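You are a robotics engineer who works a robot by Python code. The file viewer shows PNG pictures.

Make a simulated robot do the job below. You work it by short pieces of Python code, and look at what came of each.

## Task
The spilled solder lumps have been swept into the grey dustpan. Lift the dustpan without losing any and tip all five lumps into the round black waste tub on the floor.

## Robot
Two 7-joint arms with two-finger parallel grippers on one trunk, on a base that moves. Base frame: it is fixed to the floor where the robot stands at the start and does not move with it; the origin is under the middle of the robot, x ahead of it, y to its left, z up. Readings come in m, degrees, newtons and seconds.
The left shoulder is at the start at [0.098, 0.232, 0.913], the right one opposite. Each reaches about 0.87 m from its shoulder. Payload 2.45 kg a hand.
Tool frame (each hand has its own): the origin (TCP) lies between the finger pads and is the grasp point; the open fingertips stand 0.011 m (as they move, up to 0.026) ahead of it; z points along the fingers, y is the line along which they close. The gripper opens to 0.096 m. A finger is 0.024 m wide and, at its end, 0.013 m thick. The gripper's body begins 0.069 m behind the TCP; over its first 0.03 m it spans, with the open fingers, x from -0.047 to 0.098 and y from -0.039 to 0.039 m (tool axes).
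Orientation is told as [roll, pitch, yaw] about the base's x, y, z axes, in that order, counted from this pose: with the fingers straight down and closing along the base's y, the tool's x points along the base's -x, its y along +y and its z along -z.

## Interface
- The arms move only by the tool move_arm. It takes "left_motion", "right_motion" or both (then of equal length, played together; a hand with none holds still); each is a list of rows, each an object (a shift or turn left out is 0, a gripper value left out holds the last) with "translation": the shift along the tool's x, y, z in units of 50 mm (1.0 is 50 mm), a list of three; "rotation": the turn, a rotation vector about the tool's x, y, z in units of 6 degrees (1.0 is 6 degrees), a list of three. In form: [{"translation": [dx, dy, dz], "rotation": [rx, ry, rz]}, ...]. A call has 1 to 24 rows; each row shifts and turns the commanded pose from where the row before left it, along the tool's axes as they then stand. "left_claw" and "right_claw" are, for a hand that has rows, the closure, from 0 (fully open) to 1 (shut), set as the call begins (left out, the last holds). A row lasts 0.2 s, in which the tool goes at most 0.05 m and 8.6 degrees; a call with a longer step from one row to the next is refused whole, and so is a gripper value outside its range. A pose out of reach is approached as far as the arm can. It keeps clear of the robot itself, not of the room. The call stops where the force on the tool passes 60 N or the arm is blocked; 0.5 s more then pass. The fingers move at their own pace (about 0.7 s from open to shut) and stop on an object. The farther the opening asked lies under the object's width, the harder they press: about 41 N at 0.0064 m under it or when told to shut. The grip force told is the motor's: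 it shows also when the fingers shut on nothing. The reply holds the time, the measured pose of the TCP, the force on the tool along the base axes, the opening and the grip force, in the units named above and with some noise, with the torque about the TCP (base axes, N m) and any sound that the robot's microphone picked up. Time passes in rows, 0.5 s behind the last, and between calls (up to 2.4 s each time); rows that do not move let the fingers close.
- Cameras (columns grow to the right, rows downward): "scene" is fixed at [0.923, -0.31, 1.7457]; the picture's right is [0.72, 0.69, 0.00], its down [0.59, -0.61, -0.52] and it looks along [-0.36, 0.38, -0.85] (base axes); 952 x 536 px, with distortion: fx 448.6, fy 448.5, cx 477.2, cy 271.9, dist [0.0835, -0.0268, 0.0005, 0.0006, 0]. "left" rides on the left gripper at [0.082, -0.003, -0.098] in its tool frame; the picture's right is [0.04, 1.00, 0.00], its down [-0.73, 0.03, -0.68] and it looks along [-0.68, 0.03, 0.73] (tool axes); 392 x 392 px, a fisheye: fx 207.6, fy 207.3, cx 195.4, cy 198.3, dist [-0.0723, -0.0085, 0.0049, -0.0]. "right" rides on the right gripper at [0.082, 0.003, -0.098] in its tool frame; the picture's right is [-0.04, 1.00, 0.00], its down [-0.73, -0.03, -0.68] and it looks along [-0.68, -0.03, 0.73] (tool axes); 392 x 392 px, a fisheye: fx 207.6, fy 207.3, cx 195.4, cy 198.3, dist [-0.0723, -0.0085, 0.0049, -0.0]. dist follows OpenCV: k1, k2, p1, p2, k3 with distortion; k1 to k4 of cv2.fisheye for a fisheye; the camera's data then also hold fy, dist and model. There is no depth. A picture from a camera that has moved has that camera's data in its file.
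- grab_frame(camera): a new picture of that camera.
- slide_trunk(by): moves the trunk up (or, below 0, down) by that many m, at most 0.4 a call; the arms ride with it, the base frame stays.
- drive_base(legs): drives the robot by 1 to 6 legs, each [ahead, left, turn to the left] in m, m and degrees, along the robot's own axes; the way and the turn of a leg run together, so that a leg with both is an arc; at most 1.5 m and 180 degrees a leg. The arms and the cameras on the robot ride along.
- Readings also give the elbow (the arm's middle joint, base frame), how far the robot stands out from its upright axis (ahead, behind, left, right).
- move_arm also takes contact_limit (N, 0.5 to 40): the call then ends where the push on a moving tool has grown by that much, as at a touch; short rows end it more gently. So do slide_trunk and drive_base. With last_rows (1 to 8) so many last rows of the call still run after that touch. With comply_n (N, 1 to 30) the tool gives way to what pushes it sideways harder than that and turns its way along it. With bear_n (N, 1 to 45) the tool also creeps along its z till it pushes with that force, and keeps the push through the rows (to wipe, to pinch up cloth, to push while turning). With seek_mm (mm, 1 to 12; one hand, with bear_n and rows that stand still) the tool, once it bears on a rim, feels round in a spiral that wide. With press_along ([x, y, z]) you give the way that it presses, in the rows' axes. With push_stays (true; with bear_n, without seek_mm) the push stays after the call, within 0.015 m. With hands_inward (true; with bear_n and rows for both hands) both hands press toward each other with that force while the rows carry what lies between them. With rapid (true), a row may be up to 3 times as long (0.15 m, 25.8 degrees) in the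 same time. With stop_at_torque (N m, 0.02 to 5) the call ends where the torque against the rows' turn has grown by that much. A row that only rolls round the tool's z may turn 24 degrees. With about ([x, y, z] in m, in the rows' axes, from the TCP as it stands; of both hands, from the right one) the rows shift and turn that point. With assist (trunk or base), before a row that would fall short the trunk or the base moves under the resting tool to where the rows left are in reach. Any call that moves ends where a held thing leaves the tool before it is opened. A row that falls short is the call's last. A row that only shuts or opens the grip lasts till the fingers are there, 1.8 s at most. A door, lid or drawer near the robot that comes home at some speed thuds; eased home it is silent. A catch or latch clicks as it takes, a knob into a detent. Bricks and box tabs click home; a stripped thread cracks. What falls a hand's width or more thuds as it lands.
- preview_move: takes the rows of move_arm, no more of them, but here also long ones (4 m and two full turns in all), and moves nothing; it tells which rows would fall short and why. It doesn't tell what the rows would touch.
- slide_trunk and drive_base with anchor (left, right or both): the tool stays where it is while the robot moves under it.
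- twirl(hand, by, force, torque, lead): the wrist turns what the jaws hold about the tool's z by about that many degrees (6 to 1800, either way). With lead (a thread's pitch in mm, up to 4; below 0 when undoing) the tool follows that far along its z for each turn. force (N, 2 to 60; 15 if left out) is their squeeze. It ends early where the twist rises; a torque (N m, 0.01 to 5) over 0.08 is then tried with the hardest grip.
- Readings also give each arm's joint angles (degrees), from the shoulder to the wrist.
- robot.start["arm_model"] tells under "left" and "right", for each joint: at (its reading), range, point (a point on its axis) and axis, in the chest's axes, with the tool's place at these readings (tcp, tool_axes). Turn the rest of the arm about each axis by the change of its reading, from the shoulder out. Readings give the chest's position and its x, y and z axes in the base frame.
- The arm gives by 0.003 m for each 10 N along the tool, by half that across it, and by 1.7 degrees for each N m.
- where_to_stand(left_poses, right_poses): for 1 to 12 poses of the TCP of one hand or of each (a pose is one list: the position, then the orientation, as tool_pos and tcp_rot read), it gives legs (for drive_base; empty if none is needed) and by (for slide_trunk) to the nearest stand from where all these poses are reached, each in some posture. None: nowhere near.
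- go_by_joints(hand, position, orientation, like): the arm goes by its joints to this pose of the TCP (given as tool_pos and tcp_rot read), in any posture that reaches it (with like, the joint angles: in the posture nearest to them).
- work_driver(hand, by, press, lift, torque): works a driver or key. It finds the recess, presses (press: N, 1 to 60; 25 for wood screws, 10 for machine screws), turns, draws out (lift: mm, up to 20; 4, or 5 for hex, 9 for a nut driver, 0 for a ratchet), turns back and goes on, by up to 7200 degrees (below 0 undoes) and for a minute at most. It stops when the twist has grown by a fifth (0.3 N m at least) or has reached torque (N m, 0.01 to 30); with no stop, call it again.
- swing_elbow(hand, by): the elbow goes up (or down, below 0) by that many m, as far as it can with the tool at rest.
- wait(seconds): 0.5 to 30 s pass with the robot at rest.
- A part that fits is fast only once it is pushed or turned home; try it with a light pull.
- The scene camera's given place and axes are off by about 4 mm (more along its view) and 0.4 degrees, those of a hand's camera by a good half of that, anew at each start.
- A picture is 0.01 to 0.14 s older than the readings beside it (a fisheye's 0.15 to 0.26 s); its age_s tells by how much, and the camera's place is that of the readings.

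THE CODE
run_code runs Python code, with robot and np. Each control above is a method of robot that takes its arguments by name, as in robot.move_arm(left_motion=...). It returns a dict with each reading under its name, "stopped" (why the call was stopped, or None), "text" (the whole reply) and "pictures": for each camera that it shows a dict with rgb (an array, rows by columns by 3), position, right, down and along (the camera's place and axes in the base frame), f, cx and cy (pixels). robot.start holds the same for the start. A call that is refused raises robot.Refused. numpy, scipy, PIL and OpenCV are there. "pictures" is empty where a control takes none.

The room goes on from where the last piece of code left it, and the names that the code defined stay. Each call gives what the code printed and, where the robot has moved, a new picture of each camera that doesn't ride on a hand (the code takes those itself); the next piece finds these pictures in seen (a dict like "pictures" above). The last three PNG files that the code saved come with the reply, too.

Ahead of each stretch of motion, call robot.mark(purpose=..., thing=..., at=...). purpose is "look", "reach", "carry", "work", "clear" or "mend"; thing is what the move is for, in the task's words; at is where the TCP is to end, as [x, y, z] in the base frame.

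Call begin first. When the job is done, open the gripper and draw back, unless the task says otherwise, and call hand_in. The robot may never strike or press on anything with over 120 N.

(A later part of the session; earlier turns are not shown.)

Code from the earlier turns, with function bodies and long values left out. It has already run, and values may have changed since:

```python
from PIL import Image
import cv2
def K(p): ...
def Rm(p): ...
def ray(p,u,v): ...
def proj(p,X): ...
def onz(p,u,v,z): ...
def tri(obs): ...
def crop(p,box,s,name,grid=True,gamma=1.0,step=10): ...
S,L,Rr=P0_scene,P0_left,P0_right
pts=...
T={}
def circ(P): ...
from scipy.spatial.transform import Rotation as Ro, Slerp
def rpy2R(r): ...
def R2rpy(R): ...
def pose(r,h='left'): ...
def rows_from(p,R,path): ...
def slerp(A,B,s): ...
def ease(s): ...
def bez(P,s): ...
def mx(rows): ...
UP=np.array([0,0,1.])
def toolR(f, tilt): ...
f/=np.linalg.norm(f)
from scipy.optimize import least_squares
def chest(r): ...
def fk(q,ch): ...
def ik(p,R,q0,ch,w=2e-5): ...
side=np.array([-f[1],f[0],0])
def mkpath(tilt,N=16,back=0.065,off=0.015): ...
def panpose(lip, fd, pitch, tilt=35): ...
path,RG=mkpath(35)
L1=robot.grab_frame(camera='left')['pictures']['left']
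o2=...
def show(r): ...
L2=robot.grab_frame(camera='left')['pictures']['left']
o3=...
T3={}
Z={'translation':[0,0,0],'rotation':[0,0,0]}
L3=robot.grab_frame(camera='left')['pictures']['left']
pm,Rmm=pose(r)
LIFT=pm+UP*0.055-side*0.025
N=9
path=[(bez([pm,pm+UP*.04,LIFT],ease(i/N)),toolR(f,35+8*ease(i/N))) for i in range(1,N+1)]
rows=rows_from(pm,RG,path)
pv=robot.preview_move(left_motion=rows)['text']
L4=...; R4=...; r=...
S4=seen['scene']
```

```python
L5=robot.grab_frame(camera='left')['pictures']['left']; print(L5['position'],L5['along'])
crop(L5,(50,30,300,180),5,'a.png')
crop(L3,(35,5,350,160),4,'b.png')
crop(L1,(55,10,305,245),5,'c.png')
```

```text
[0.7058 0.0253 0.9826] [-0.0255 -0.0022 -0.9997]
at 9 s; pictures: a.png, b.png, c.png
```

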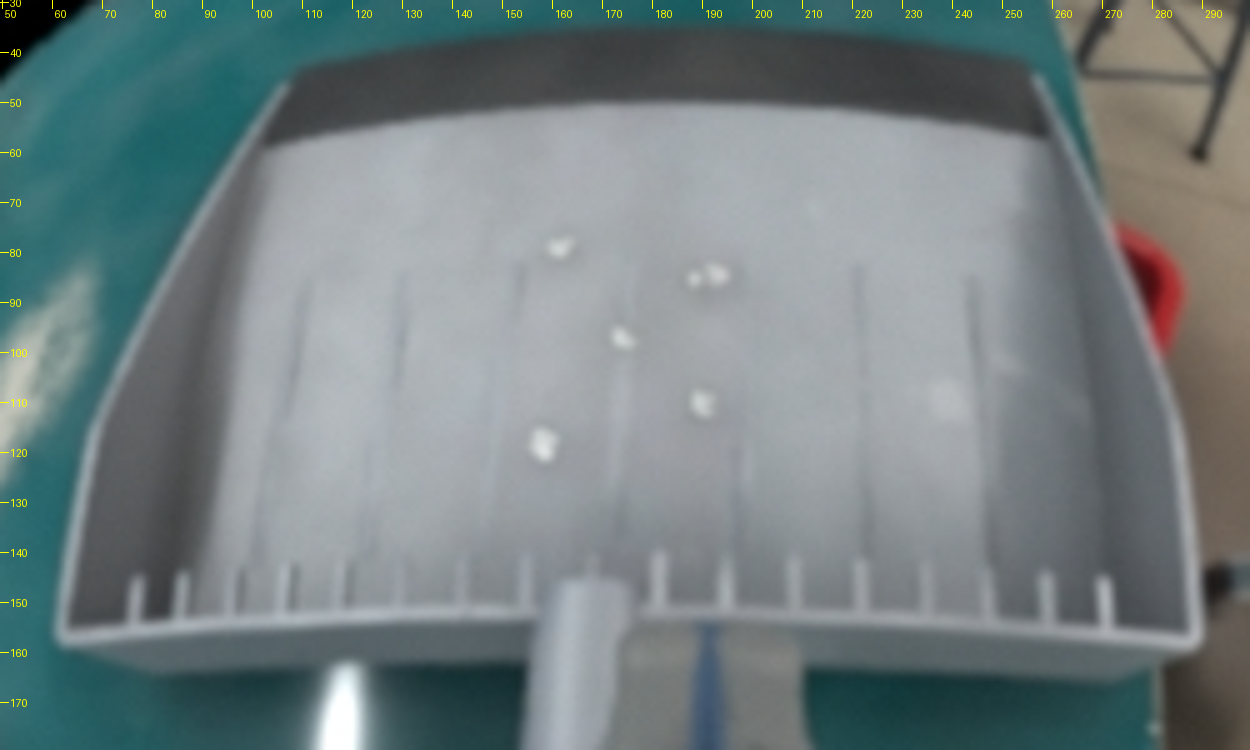

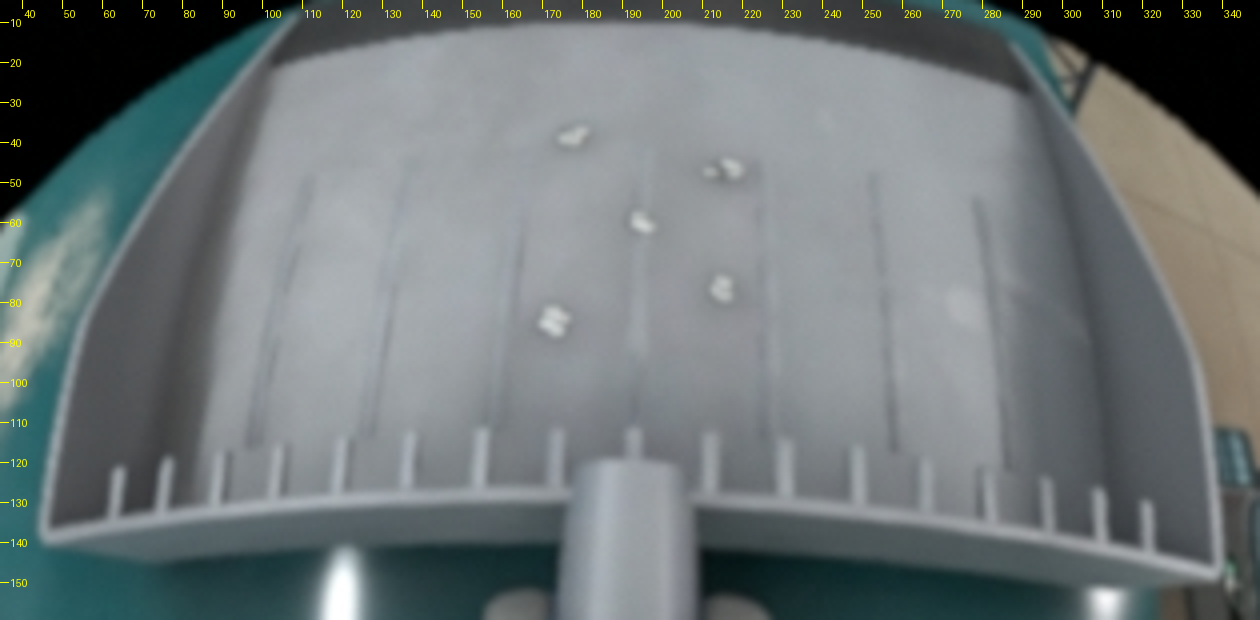

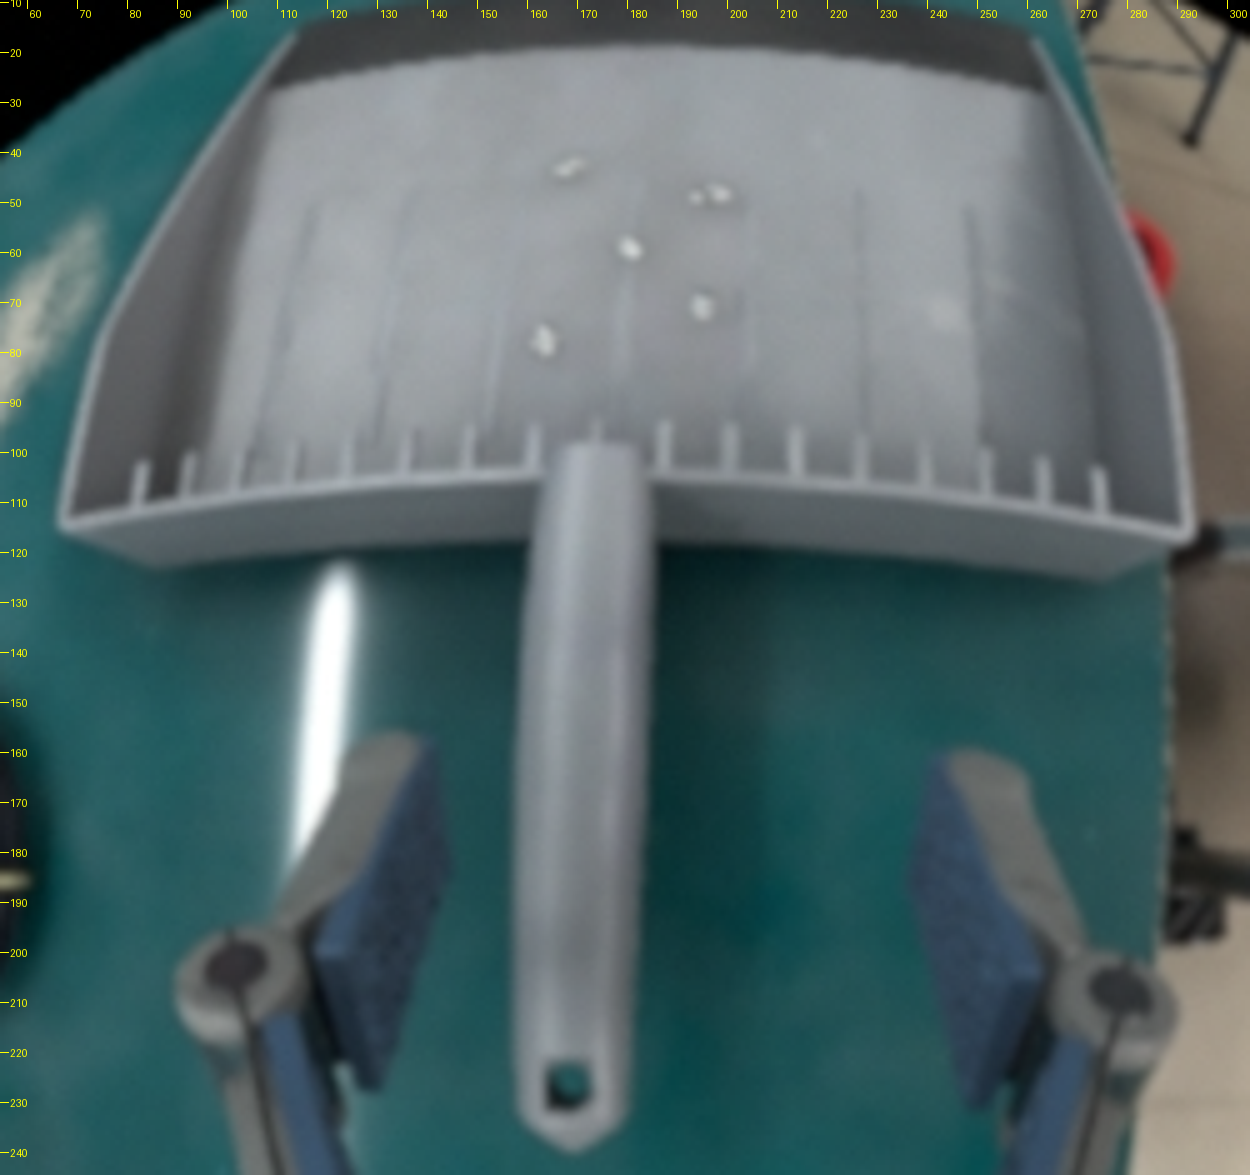

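```python
cams={'S':S,'L0':L,'R':Rr,'L1':L1,'L3':L3,'L4':L5,'S4':S4}
obs=[]
for k,o in pts.items():
    if k in('l2','rampnear','rampfar'): continue
    for P,u,v in o:
        n='S' if P is S else 'L0' if P is L else 'R'
        if k=='hroot' and n=='L0': continue
        obs.append((n,k,u,v))
def add(n,d):
    for k,(u,v) in d.items(): obs.append((n,k,u,v))
add('L1',{'hole':(168.2,226.4),'backnear':(292.3,116.5),'backfar':(67.2,114.3),'l1':(195,70.7),'l3':(180.4,59),'l4':(163.3,77.7),'l5':(168,43),'hroot':(173.7,98)})
add('L3',{'backnear':(338.7,147.5),'backfar':(45.7,138.3),'l1':(214.9,76.5),'l3':(195,60),'l4':(173,84.7),'l5':(177.7,38.3),'hroot':(192.5,119.3)})
add('L4',{'backnear':(288.6,158),'backfar':(62,156.7),'l1':(190,110.2),'l3':(174,97.2),'l4':(158.2,118.3),'l5':(161.5,79),'hroot':(168,145.2),'k1':(166.5,200),'k2':(214.7,201.3),'lipfar':(110,42.7),'lipnear':(255,42)})
add('S4',{'hole':(536.4,330.3),'backnear':(464.3,323.3),'backfar':(535.6,405.5),'l1':(470.7,379),'l3':(469.6,390.7),'l4':(485,388.7),'l5':(464,406),'hroot':(497.7,362.8),'k1':(513,331.7),'k2':(505.7,323.7),'lipnear':(389.7,387.3),'lipfar':(455,481)})
names=sorted({o[1] for o in obs}); X0={**T}
X0['k1']=tri([(L5,166.5,200),(S4,513,331.7)])[0];X0['k2']=tri([(L5,214.7,201.3),(S4,505.7,323.7)])[0]
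def adj(P,d):
    Q=dict(P);Rc=Rm(P);Q['position']=P['position']+Rc@d[:3];Rn=Rc@Ro.from_rotvec(d[3:]).as_matrix()
    Q['right'],Q['down'],Q['along']=Rn.T;return Q
def mv(X,m): 
    c=np.array([.72,0,0]);return Ro.from_rotvec([0,0,m[2]]).apply(X-c)+c+np.array([m[0],m[1],0])
def unpack(x):
    dS,dL,dR=x[:6],x[6:12],x[12:18];per=x[18:42].reshape(4,6);m=x[42:45]
    C={'S':adj(S,dS),'S4':adj(S,dS),'R':adj(Rr,dR)}
    for i,n in enumerate(['L0','L1','L3','L4']): C[n]=adj(cams[n],dL+per[i])
    return C,m,dict(zip(names,x[45:].reshape(-1,3)))
sig=np.r_[[.003,.003,.006],[np.radians(.3)]*3,([.002]*3+[np.radians(.25)]*3)*2,([.0006]*3+[np.radians(.1)]*3)*4,[.01,.01,.05]]
def res(x):
    C,m,X=unpack(x);e=[]
    for n,k,u,v in obs:
        Y=mv(X[k],m) if n in('L4','S4') and k[0]!='k' else X[k]
        e+=list((proj(C[n],Y)-[u,v])/.5)
    return np.r_[e,x[:45]/sig]
s=least_squares(res,np.r_[np.zeros(45),np.ravel([X0[k] for k in names])],loss='soft_l1',f_scale=2,x_scale=.001)
C,m,X=unpack(s.x);dS,dL,dR=s.x[:6],s.x[6:12],s.x[12:18]
print('rms',np.std(s.fun[:2*len(obs)])*.5,dS,dL,dR,m); print(s.x[18:42].reshape(4,6))
pm,Rmm=pose(r)
for k in names: print(k,X[k],mv(X[k],m),Rmm.T@(X[k]-pm) if k[0]=='k' else '')
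# pad corners in tool frame (gap 0.0667)
def totool(P,pp,RR,u,v,y):
    o,d=ray(adj(P,dL),u,v);o=RR.T@(o-pp);d=RR.T@d;return o+d*(y-o[1])/d[1]
p2=np.array([0.7268,0.0147,0.8]);R2=rpy2R([.3,35,82])
for u,v,y in [(141,157,-1),(145,184,-1),(124,199.5,-1),(131,227.5,-1),(241,160,1),(236,186,1),(256,204,1),(247.5,231,1)]:
    print(u,v,totool(L2,p2,R2,u,v,y*.0333))
```

```text
rms 0.27656306819840437 [ 0.0006 -0.     -0.0031 -0.0014  0.0034 -0.0017] [ 0.0013 -0.0021  0.0003 -0.0001  0.0069 -0.0028] [ 0.0013  0.0001 -0.0002  0.0002  0.0031  0.0015] [-0.005   0.0028  0.0139]
[[ 0.0001  0.0001 -0.     -0.0002  0.0004 -0.0002]
 [-0.0004 -0.0003  0.0007  0.0001 -0.0006 -0.    ]
 [-0.0003 -0.0001 -0.0005  0.0008 -0.0006 -0.0005]
 [ 0.0009  0.0002 -0.0001 -0.0007  0.0019  0.0003]]
backfar [ 0.842  -0.0423  0.7954] [ 0.8376 -0.0377  0.7954] 
backnear [ 0.6016 -0.0087  0.7945] [ 0.5967 -0.0075  0.7945] 
hole [0.7382 0.0868 0.8076] [0.732  0.0898 0.8076] 
hroot [ 0.7218 -0.0299  0.8   ] [ 0.7172 -0.0271  0.8   ] 
k1 [0.7142 0.0228 0.8802] [0.7089 0.0256 0.8802] [ 0.012  -0.013  -0.0232]
k2 [0.6903 0.0261 0.8787] [0.685  0.0285 0.8787] [ 0.011   0.0111 -0.0221]
l1 [ 0.6947 -0.0845  0.7531] [ 0.6908 -0.082   0.7531] 
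l3 [ 0.711  -0.1055  0.7536] [ 0.7075 -0.1028  0.7536] 
l4 [ 0.7336 -0.0791  0.7526] [ 0.7297 -0.0761  0.7526] 
l5 [ 0.7252 -0.1386  0.754 ] [ 0.7221 -0.1357  0.754 ] 
lipfar [ 0.8119 -0.2559  0.748 ] [ 0.8105 -0.2517  0.748 ] 
lipnear [ 0.5735 -0.221   0.7494] [ 0.5715 -0.2202  0.7494] 
141 157 [ 0.0162 -0.0333  0.0126]
145 184 [-0.0071 -0.0333  0.0142]
124 199.5 [ 0.0175 -0.0333 -0.028 ]
131 227.5 [-0.0029 -0.0333 -0.0287]
241 160 [0.0097 0.0333 0.0238]
236 186 [-0.013   0.0333  0.0227]
256 204 [ 0.0112  0.0333 -0.0215]
247.5 231 [-0.01    0.0333 -0.023 ]
at 9 s; pictures: none, as the robot has not moved
```

```python
from scipy.ndimage import map_coordinates
from PIL import ImageDraw
ax=X['hole']-X['hroot'];ax[2]=0;ax/=np.linalg.norm(ax);sd=np.array([ax[1],-ax[0],0]);print(ax,sd)
C['L2']=adj(L2,dL)
ims=[]
for n in ['S','L0','L1','L3']:
    P=C[n]; ss=np.arange(-.02,.14,.0005); ww=np.arange(-.03,.03,.0005)
    uv=np.array([[proj(P,np.r_[X['hroot'][:2],0.795]+ax*a+sd*w) for a in ss] for w in ww])
    im=cv2.remap(P['rgb'],uv[...,0].astype('f4'),uv[...,1].astype('f4'),cv2.INTER_CUBIC)
    rel=P['position']-np.r_[X['hroot'][:2],0.795];print(n,'cam side,up',rel@sd,rel[2])
    for a in [.02,.045,.07,.1]:
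        col=im[:,int((a+.02)/.0005)-4:int((a+.02)/.0005)+4].astype(float).mean(1); red=col[:,0]/ (col[:,1]+8)
        idx=np.where(red>.6)[0]; print('  ',a,ww[idx[0]].round(4),ww[idx[-1]].round(4))
    im=Image.fromarray(im).resize((960,360),Image.BICUBIC);d=ImageDraw.Draw(im)
    for w in [-.012,0,.012]: d.line([0,(w+.03)*6000,960,(w+.03)*6000],fill='yellow')
    ims.append(np.array(im))
Image.fromarray(np.vstack(ims)).save('a.png')
crop(R4,(270,190,392,300),9,'b.png',gamma=.7)
```

```text
[0.1392 0.9903 0.    ] [ 0.9903 -0.1392  0.    ]
S cam side,up 0.23983109994755497 0.9533207266016962
   0.02 -0.0115 0.0135
   0.045 -0.012 0.0135
   0.07 -0.013 0.013
   0.1 -0.0125 0.0115
L0 cam side,up -0.32013741195700324 0.3956340451052137
   0.02 -0.023 0.0205
   0.045 -0.0185 0.0195
   0.07 -0.016 0.021
   0.1 -0.0125 0.023
L1 cam side,up -0.016841871097434177 0.18934539028209507
   0.02 -0.013 0.0125
   0.045 -0.0125 0.0125
   0.07 -0.0125 0.0295
   0.1 -0.011 0.012
L3 cam side,up 0.0008433483965204501 0.13261491965666938
   0.02 -0.012 0.0115
   0.045 -0.03 0.0295
   0.07 -0.03 0.0295
   0.1 -0.03 0.0295
at 9 s; pictures: a.png, b.png
```

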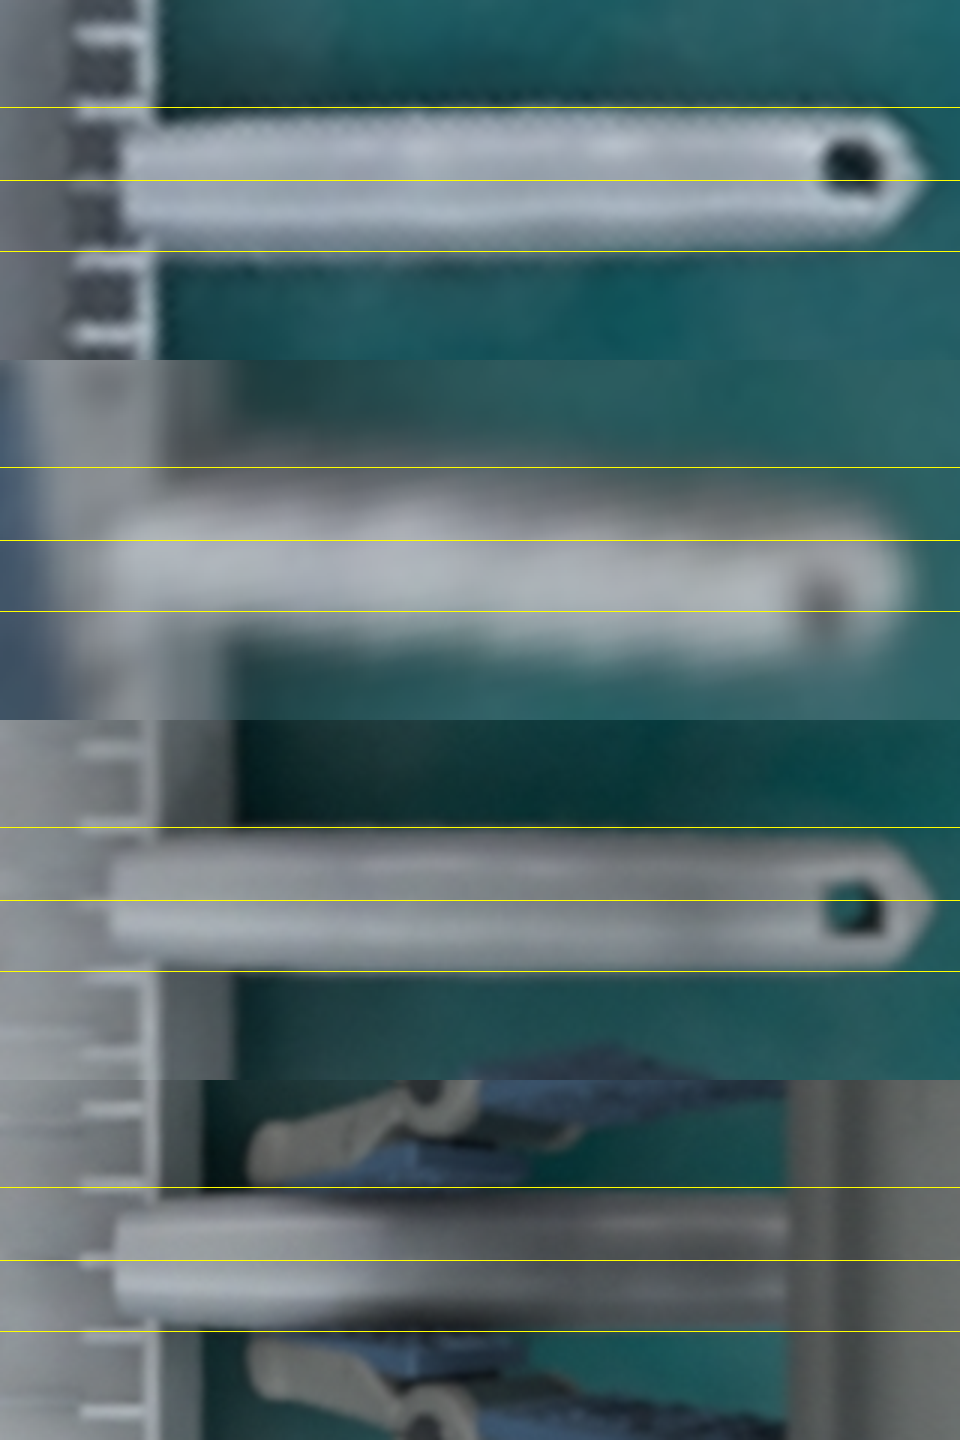

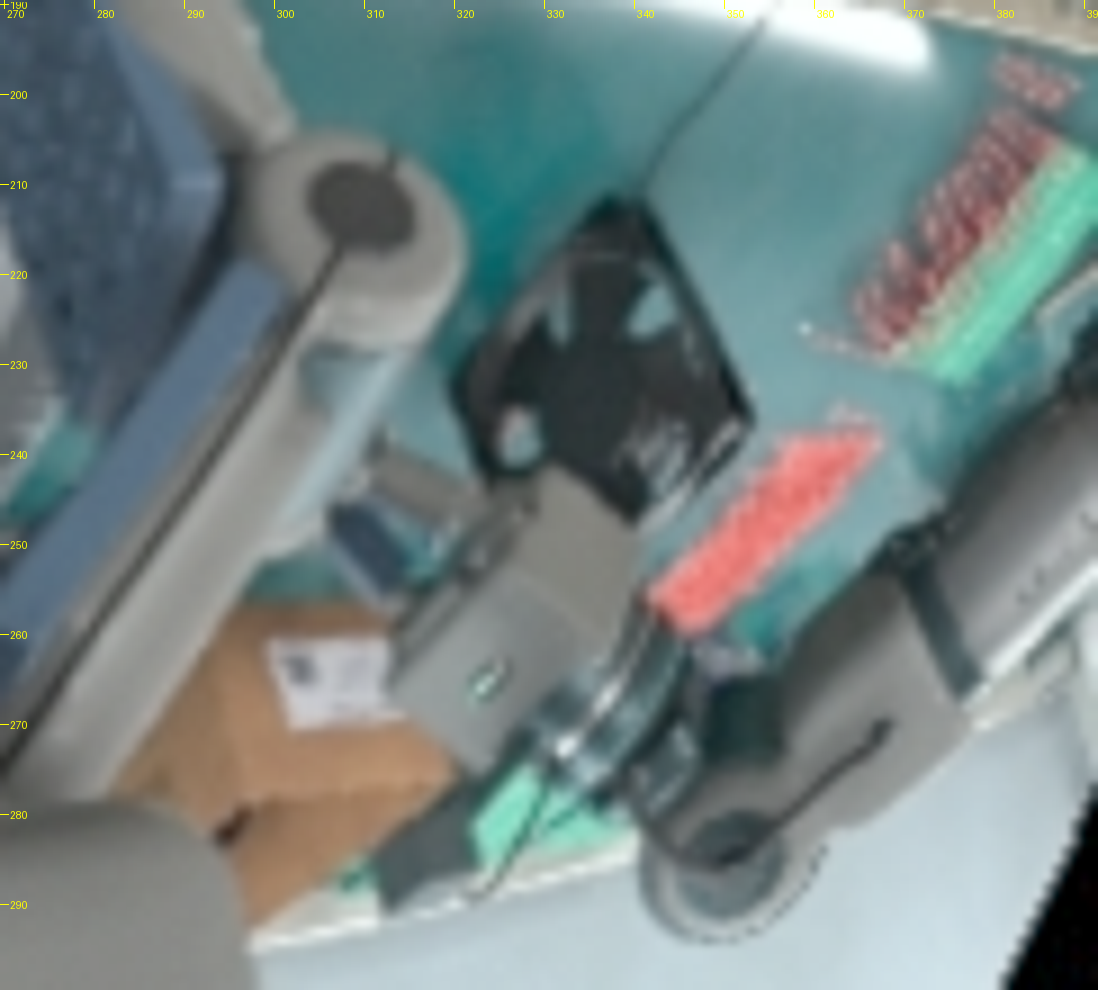

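```python
h0,h1=mv(X['hroot'],m),mv(X['hole'],m)
ax=h1-h0;ax[2]=0;ax/=np.linalg.norm(ax);f=-ax;side=np.array([-f[1],f[0],0])
TILT=42
G=h0+ax*0.047-side*0.0008;G[2]=0.791;RG=toolR(f,TILT);print(G,R2rpy(RG))
pm,Rmm=pose(r)
robot.mark(purpose='mend',thing='grey dustpan',at=[float(x) for x in G])
top=G.copy();top[2]=pm[2]-0.005
N=9
path=[(bez([pm,top,top*.7+G*.3,G],ease(i/N)),slerp(Rmm,RG,ease(i/N))) for i in range(1,N+1)]
rows=rows_from(pm,Rmm,path)
pv=robot.preview_move(left_motion=rows)['text'];print(pv)
if 'every row' in pv:
    r=robot.move_arm(left_motion=rows,left_claw=0.42); show(r)
    L6=robot.grab_frame(camera='left')['pictures']['left']
    R6=robot.grab_frame(camera='right')['pictures']['right']
    crop(L6,(0,0,392,392),3,'a.png',step=20)
    crop(R6,(270,190,392,300),9,'b.png',gamma=.7)
```

```text
[0.7223 0.0197 0.791 ] [ 0.     42.     82.7959]
every row is in reach
{'stopped': None, 'clock': 11.6, 'left_tool_pos': [0.7224, 0.0201, 0.7911], 'left_tcp_rot': [0.1, 42.2, 82.8], 'left_force': [-1.2, -0.2, -0.8], 'left_ft_torque': [0.0, 0.0, 0.0], 'left_finger_gap': 0.0554, 'left_gripper_force': 0.1, 'left_joint angles': [119.1, 12.2, -100.3, 39.8, -38.5, 76.2, -75.7], 'robot x, y, heading': [-0.0009, -0.0019, -0.2]}
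at 12 s; pictures: scene, a.png, b.png
```

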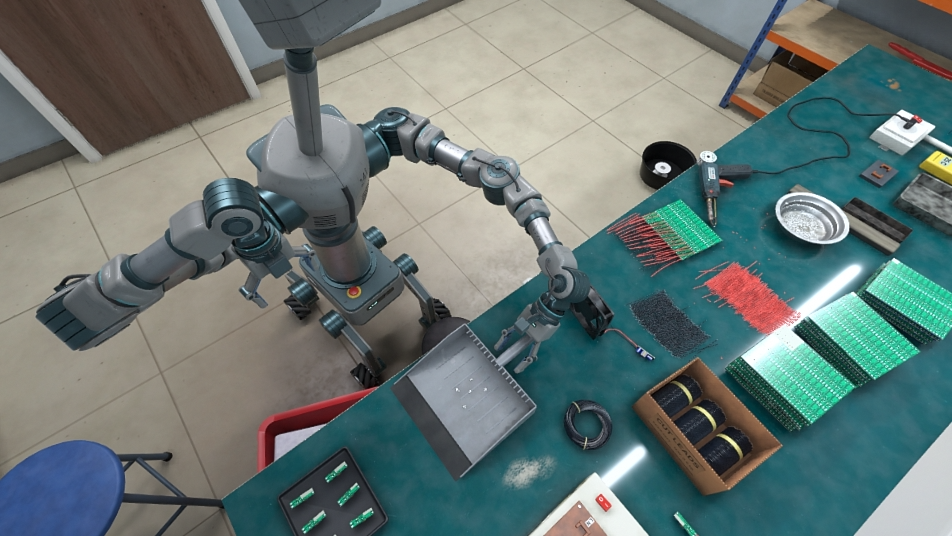

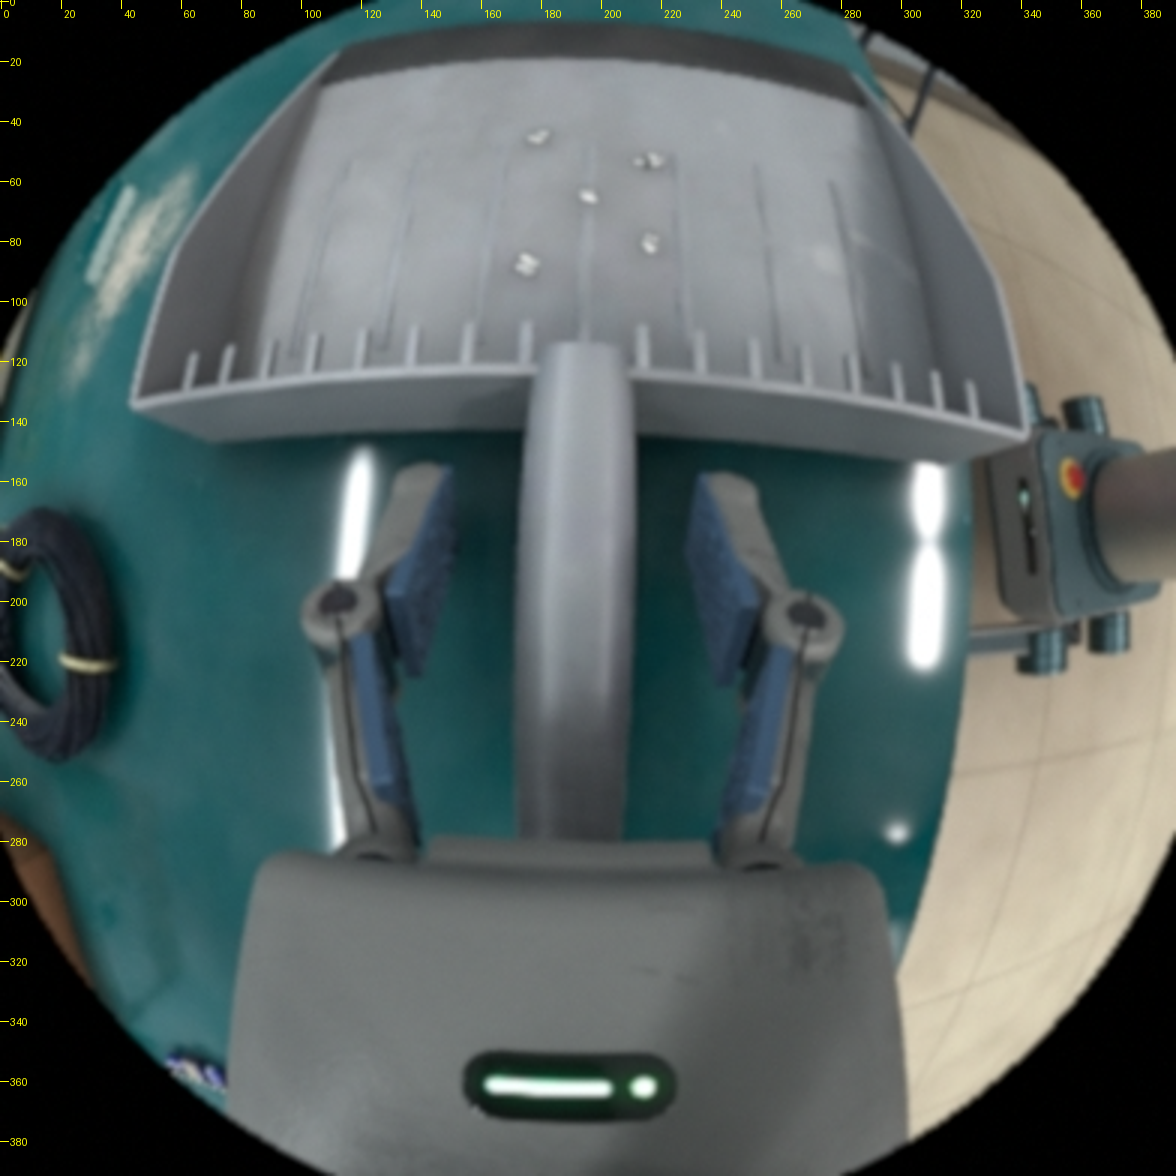

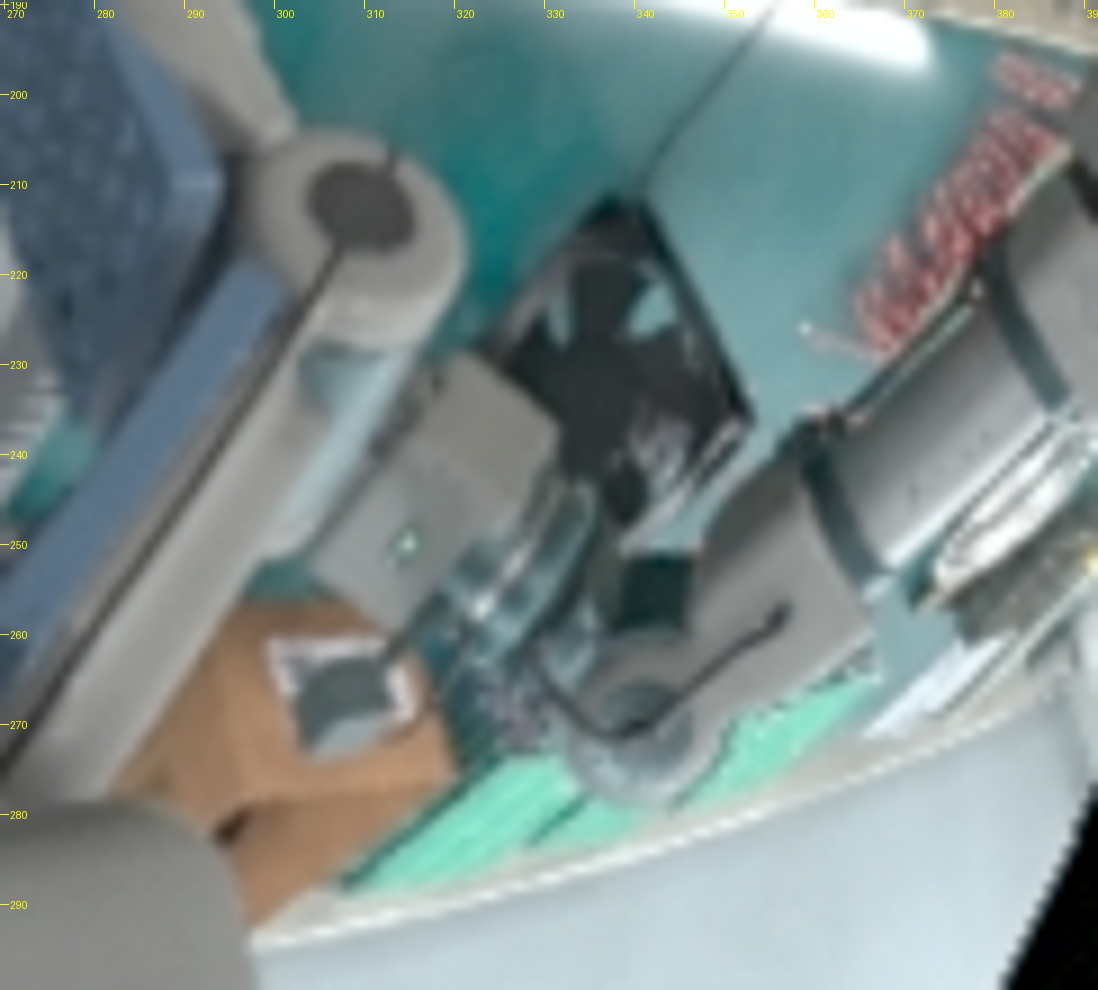

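```python
r=robot.move_arm(left_motion=[Z]*4,left_claw=1.0)
show(r); print([ (k,v) for k,v in r.items() if 'mean' in k]); GRASP=pose(r); rG=r
L7=robot.grab_frame(camera='left')['pictures']['left']
pm,Rmm=pose(r)
if 0.018<r['left_finger_gap']<0.028:
    robot.mark(purpose='carry',thing='grey dustpan',at=[float(x) for x in pm+UP*.01])
    N=4
    path=[(pm+UP*.01*ease(i/N),toolR(f,TILT+1.5*ease(i/N))) for i in range(1,N+1)]
    r=robot.move_arm(left_motion=rows_from(pm,RG,path)+[Z]*2); print(r['text'])
L8=robot.grab_frame(camera='left')['pictures']['left']
crop(L7,(0,0,392,392),3,'a.png',step=20)
crop(L8,(0,0,392,392),3,'b.png',step=20)
```

```text
{'stopped': None, 'clock': 13.0, 'left_tool_pos': [0.7223, 0.0202, 0.7909], 'left_tcp_rot': [0.3, 42.1, 82.9], 'left_force': [0.5, 1.2, -0.9], 'left_ft_torque': [-0.02, 0.04, -0.02], 'left_finger_gap': 0.022, 'left_gripper_force': 40.6, 'left_joint angles': [119.1, 12.0, -100.3, 39.4, -38.5, 76.6, -75.7], 'robot x, y, heading': [-0.0009, -0.0019, -0.2]}
[('left_mean force', [-0.11, 0.65, -0.14]), ('right_mean force', [0.22, -0.21, 0.12])]
clock: 14.3
left_tool_pos: [0.722, 0.0202, 0.7996]
left_tcp_rot: [0.1, 43.4, 82.7]
left_force: [0.9, 0.0, -1.9]
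left_mean force: [0.28, 0.05, -1.6]
left_ft_torque: [0.09, -0.02, 0.02]
left_finger_gap: 0.022
left_gripper_force: 40.7
left_joint angles: [119.3, 12.4, -99.4, 39.4, -37.9, 77.0, -75.9]
left_elbow: [0.4388, 0.2775, 0.9487]
right_tool_pos: [0.3796, -0.2468, 1.0307]
right_tcp_rot: [0.1, 0.2, 0.0]
right_force: [-0.7, -0.8, 0.0]
right_mean force: [0.1, -0.22, 0.24]
right_ft_torque: [-0.02, 0.0, -0.03]
right_finger_gap: 0.096
right_gripper_force: 0.1
right_joint angles: [161.9, 54.0, -89.3, 110.4, -45.5, 115.3, -113.0]
right_elbow: [0.2456, -0.4911, 1.0859]
left joints allow a turn about the tool's z of: [100.0, -260.0]
trunk travel left (down, up): [-0.088, 0.479]
robot x, y, heading: [-0.0009, -0.0019, -0.2]
stands out: [0.793, 0.275, 0.347, 0.561]
chest position: [0.085, -0.0006, 0.9184]
chest axes: [[0.9221, 0.0005, -0.3868], [0.0, 1.0, 0.0013], [0.3868, -0.0012, 0.9221]]
at 14 s; pictures: scene, a.png, b.png
```

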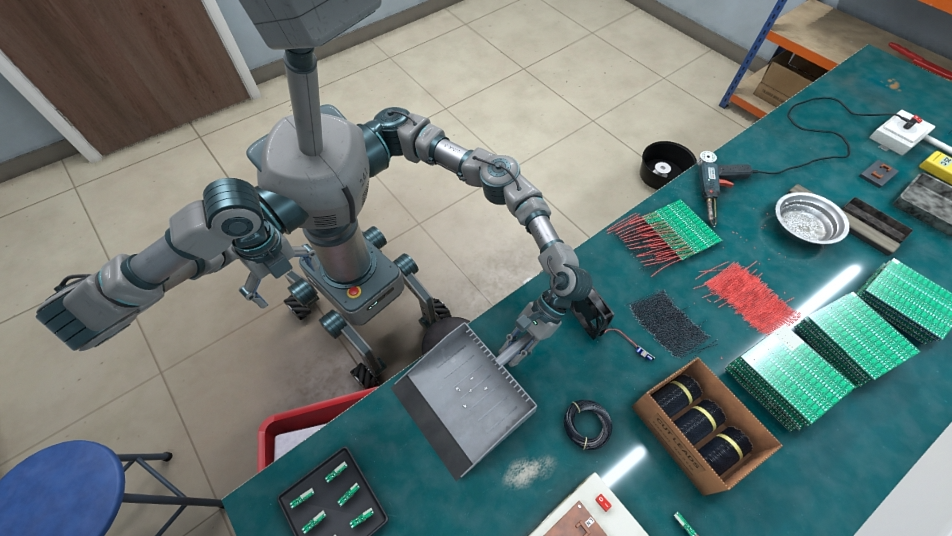

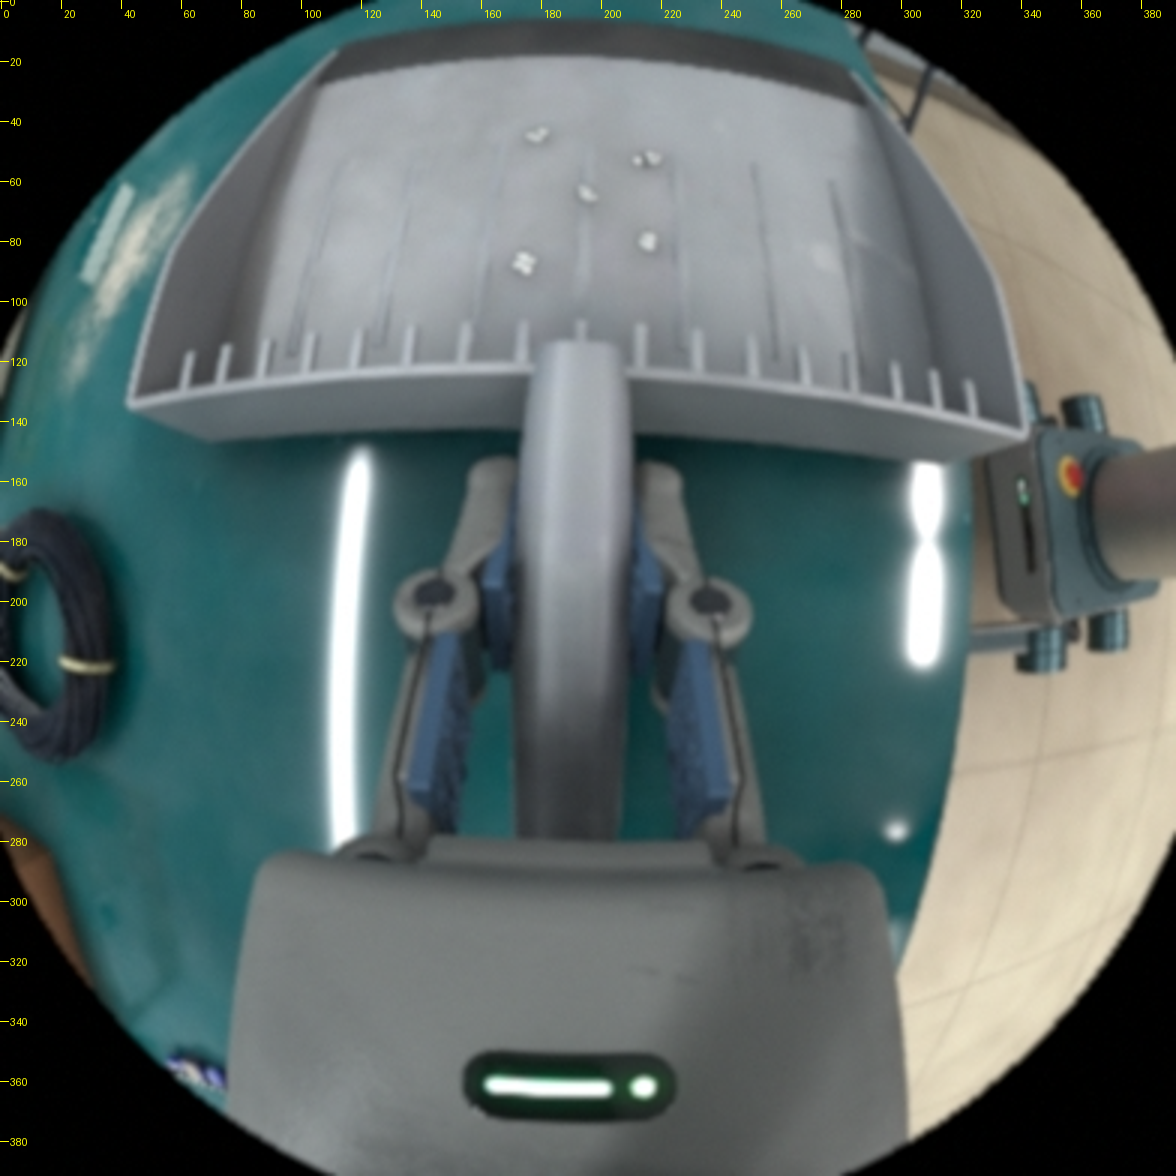

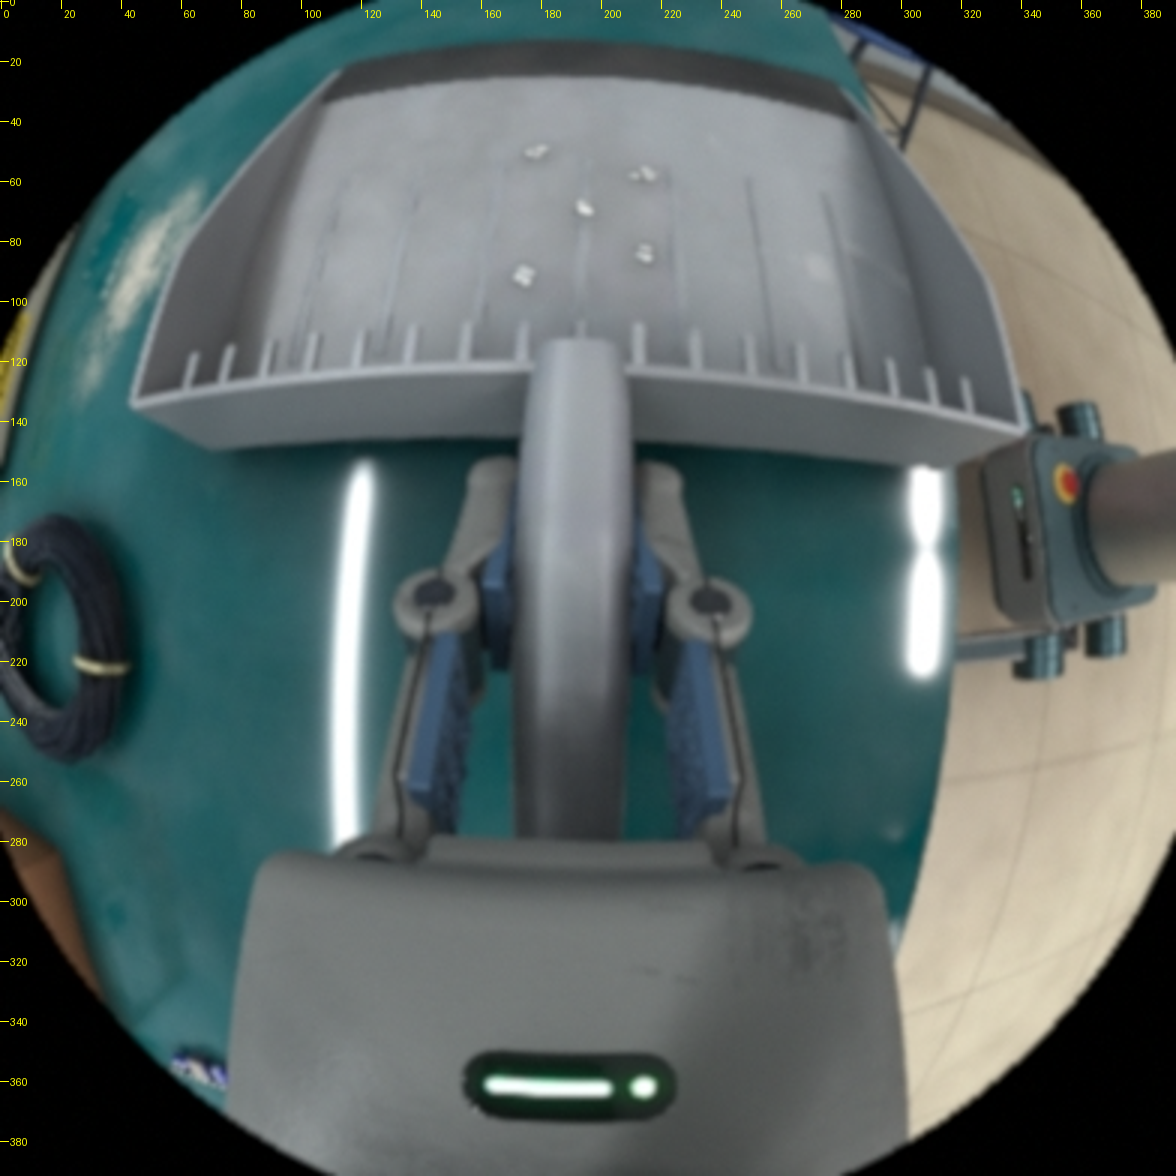

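```python
def camtool(P,rr):
    pp,RR=pose(rr);Q=adj(P,dL);Q=dict(Q);Q['position']=RR.T@(Q['position']-pp)
    for k in('right','down','along'):Q[k]=RR.T@Q[k]
    return Q
CT=camtool(L7,rG);print(CT['position'],CT['along'])
keys=['backfar','backnear','hroot','l1','l3','l4','l5']
XT={k:GRASP[1].T@(mv(X[k],m)-GRASP[0]) for k in names if k[0]!='k'}
for k in XT: print(k,XT[k],proj(CT,XT[k]))
def gray(P): return cv2.cvtColor(P['rgb'],cv2.COLOR_RGB2GRAY)
def track(A,B,uv0,uv1=None,win=15):
    a=np.array(uv0,'f4').reshape(-1,1,2);b=np.array(uv0 if uv1 is None else uv1,'f4').reshape(-1,1,2)
    ga,gb=gray(A).astype(float),gray(B).astype(float);gb=np.clip(gb*ga[50:110,120:270].mean()/gb[50:110,120:270].mean(),0,255)
    b,st,e=cv2.calcOpticalFlowPyrLK(ga.astype('u1'),gb.astype('u1'),a,b,winSize=(win,win),maxLevel=1,flags=cv2.OPTFLOW_USE_INITIAL_FLOW);return b.reshape(-1,2)
uv7=np.array([(43,134.3),(341.5,144.5),(193.5,113),(215.7,80),(195.3,64.3),(174.3,87),(178.7,44.3)])
g8=np.array([(44.3,133.7),(340.5,143.5),(193.5,112.3),(214.7,84),(194.5,69),(174.3,91.3),(178.7,50)])
uv8=track(L7,L8,uv7,g8);print(uv8-uv7)
bias=uv7-np.array([proj(CT,XT[k]) for k in keys])
def fitrel(uv,ks=keys):
    def res(x):
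        Rr_=Ro.from_rotvec([0,x[2],0])
        return np.ravel([proj(CT,Rr_.apply(XT[k])+[x[0],0,x[1]])+(bias[keys.index(k)] if k in keys else 0)-u for k,u in zip(ks,uv)])
    s=least_squares(res,np.zeros(3),x_scale=.01);x=s.x
    M=Ro.from_rotvec([0,x[2],0]).as_matrix()[np.ix_([0,2],[0,2])]
    print('shift',x[:2],'deg',np.degrees(x[2]),'centre',np.linalg.solve(np.eye(2)-M,x[:2]),'rms',np.std(s.fun));return x
fitrel(uv8)
L9=robot.grab_frame(camera='left')['pictures']['left']
fitrel(track(L7,L9,uv7,g8))
crop(seen['scene'],(380,270,600,490),5,'c.png')
```

```text
[ 0.0835 -0.0035 -0.0971] [-0.6799  0.0348  0.7324]
backfar [ 0.0351 -0.1217  0.025 ] [ 43.9892 133.6054]
backnear [0.0343 0.121  0.0268] [342.1275 145.1023]
hole [-0.041  -0.0007 -0.0595] [189.9982 305.6448]
hroot [ 0.0414 -0.0009  0.0251] [195.7119 113.0529]
l1 [0.0528 0.0181 0.0987] [216.4003  79.9688]
l3 [ 0.0669 -0.0011  0.1107] [196.4877  64.3011]
l4 [ 0.0446 -0.0197  0.0918] [174.8339  87.3209]
l5 [ 0.0901 -0.0198  0.1309] [179.4664  44.1841]
lipfar [ 0.1634 -0.1222  0.2048] [115.5196  13.3351]
lipnear [0.163  0.1188 0.2039] [281.3407  20.7279]
[[ 1.1405 -0.052 ]
 [-1.02   -1.1003]
 [ 0.1524 -0.7528]
 [-1.0865  4.0995]
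 [-0.8747  4.9467]
 [-0.1569  4.1506]
 [-0.1925  5.3712]]
shift [ 0.0014 -0.0006] deg -3.6522814938334935 centre [0.0094 0.0218] rms 0.30759634977295974
shift [ 0.0014 -0.0006] deg -3.640309046477301 centre [0.0094 0.0217] rms 0.3092799081226009
at 14 s; pictures: c.png
```

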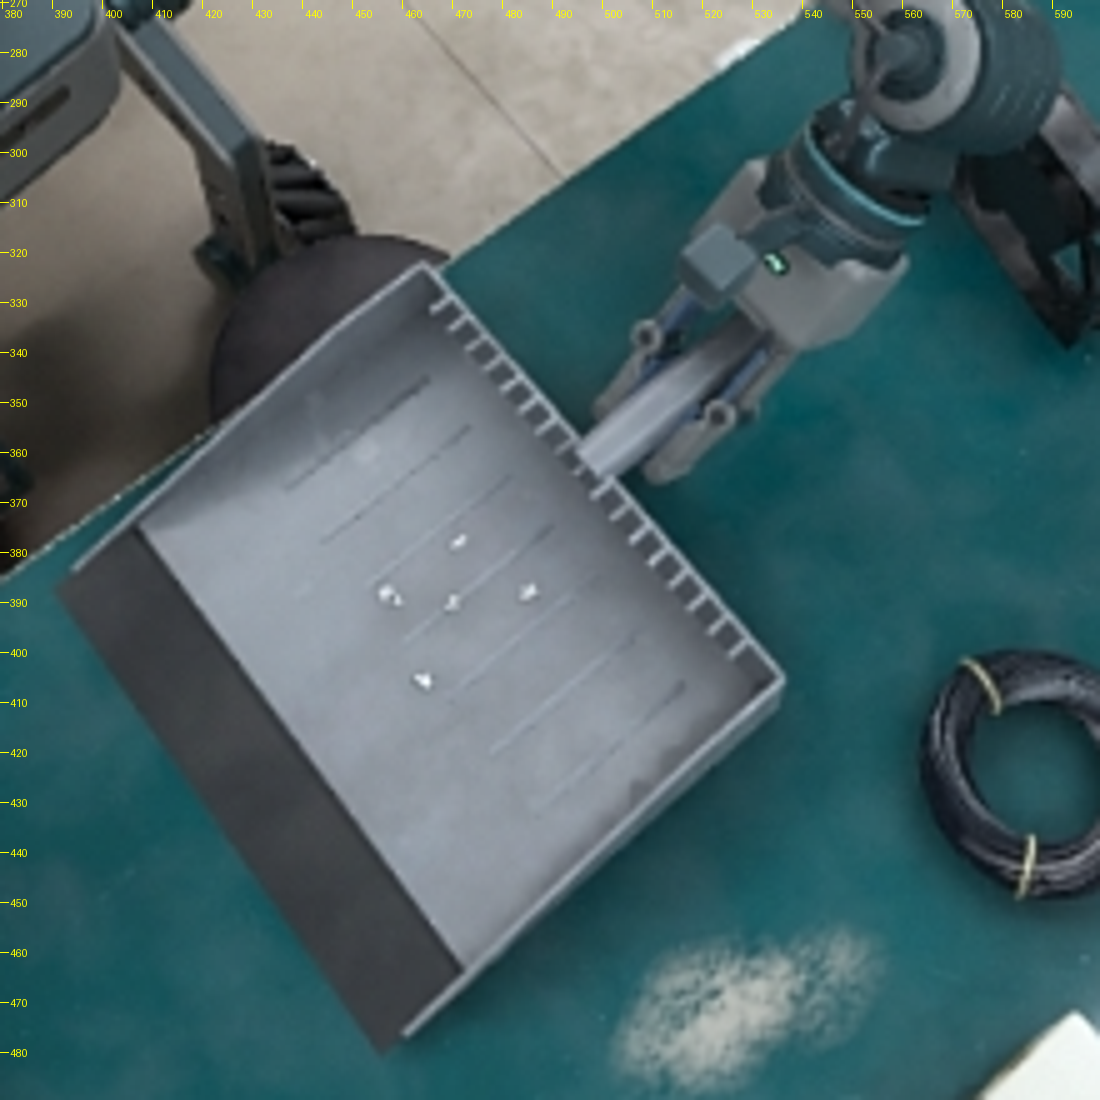

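```python
pm,Rmm=pose(r); piv_t=np.array([.0094,0,.022]); piv=pm+Rmm@piv_t
t0=43.5;t1=51.5;N=6
path=[]
for i in range(1,N+1):
    s=ease(i/N);B=toolR(f,t0+(t1-t0)*s);path.append((piv+UP*.008*s-B@piv_t,B))
robot.mark(purpose='carry',thing='grey dustpan',at=[float(x) for x in path[-1][0]])
rows=rows_from(pm,toolR(f,t0),path)+[Z]*2
pv=robot.preview_move(left_motion=rows)['text'];print(pv)
if 'every row' in pv:
    r=robot.move_arm(left_motion=rows); show(r); print(r['left_mean force'])
L9=robot.grab_frame(camera='left')['pictures']['left']
R9=robot.grab_frame(camera='right')['pictures']['right']
crop(L9,(0,0,392,392),3,'a.png',step=20)
crop(R9,(180,150,392,300),5,'b.png',gamma=.7)
```

```text
every row is in reach
{'stopped': None, 'clock': 16.0, 'left_tool_pos': [0.724, 0.0216, 0.8043], 'left_tcp_rot': [0.1, 51.2, 82.6], 'left_force': [0.8, -0.3, -1.9], 'left_ft_torque': [0.29, -0.04, -0.02], 'left_finger_gap': 0.022, 'left_gripper_force': 41.2, 'left_joint angles': [116.5, 14.5, -95.3, 39.8, -34.4, 76.3, -78.7], 'robot x, y, heading': [-0.0009, -0.0019, -0.2]}
[0.27, 0.44, -2.91]
at 16 s; pictures: scene, a.png, b.png
```

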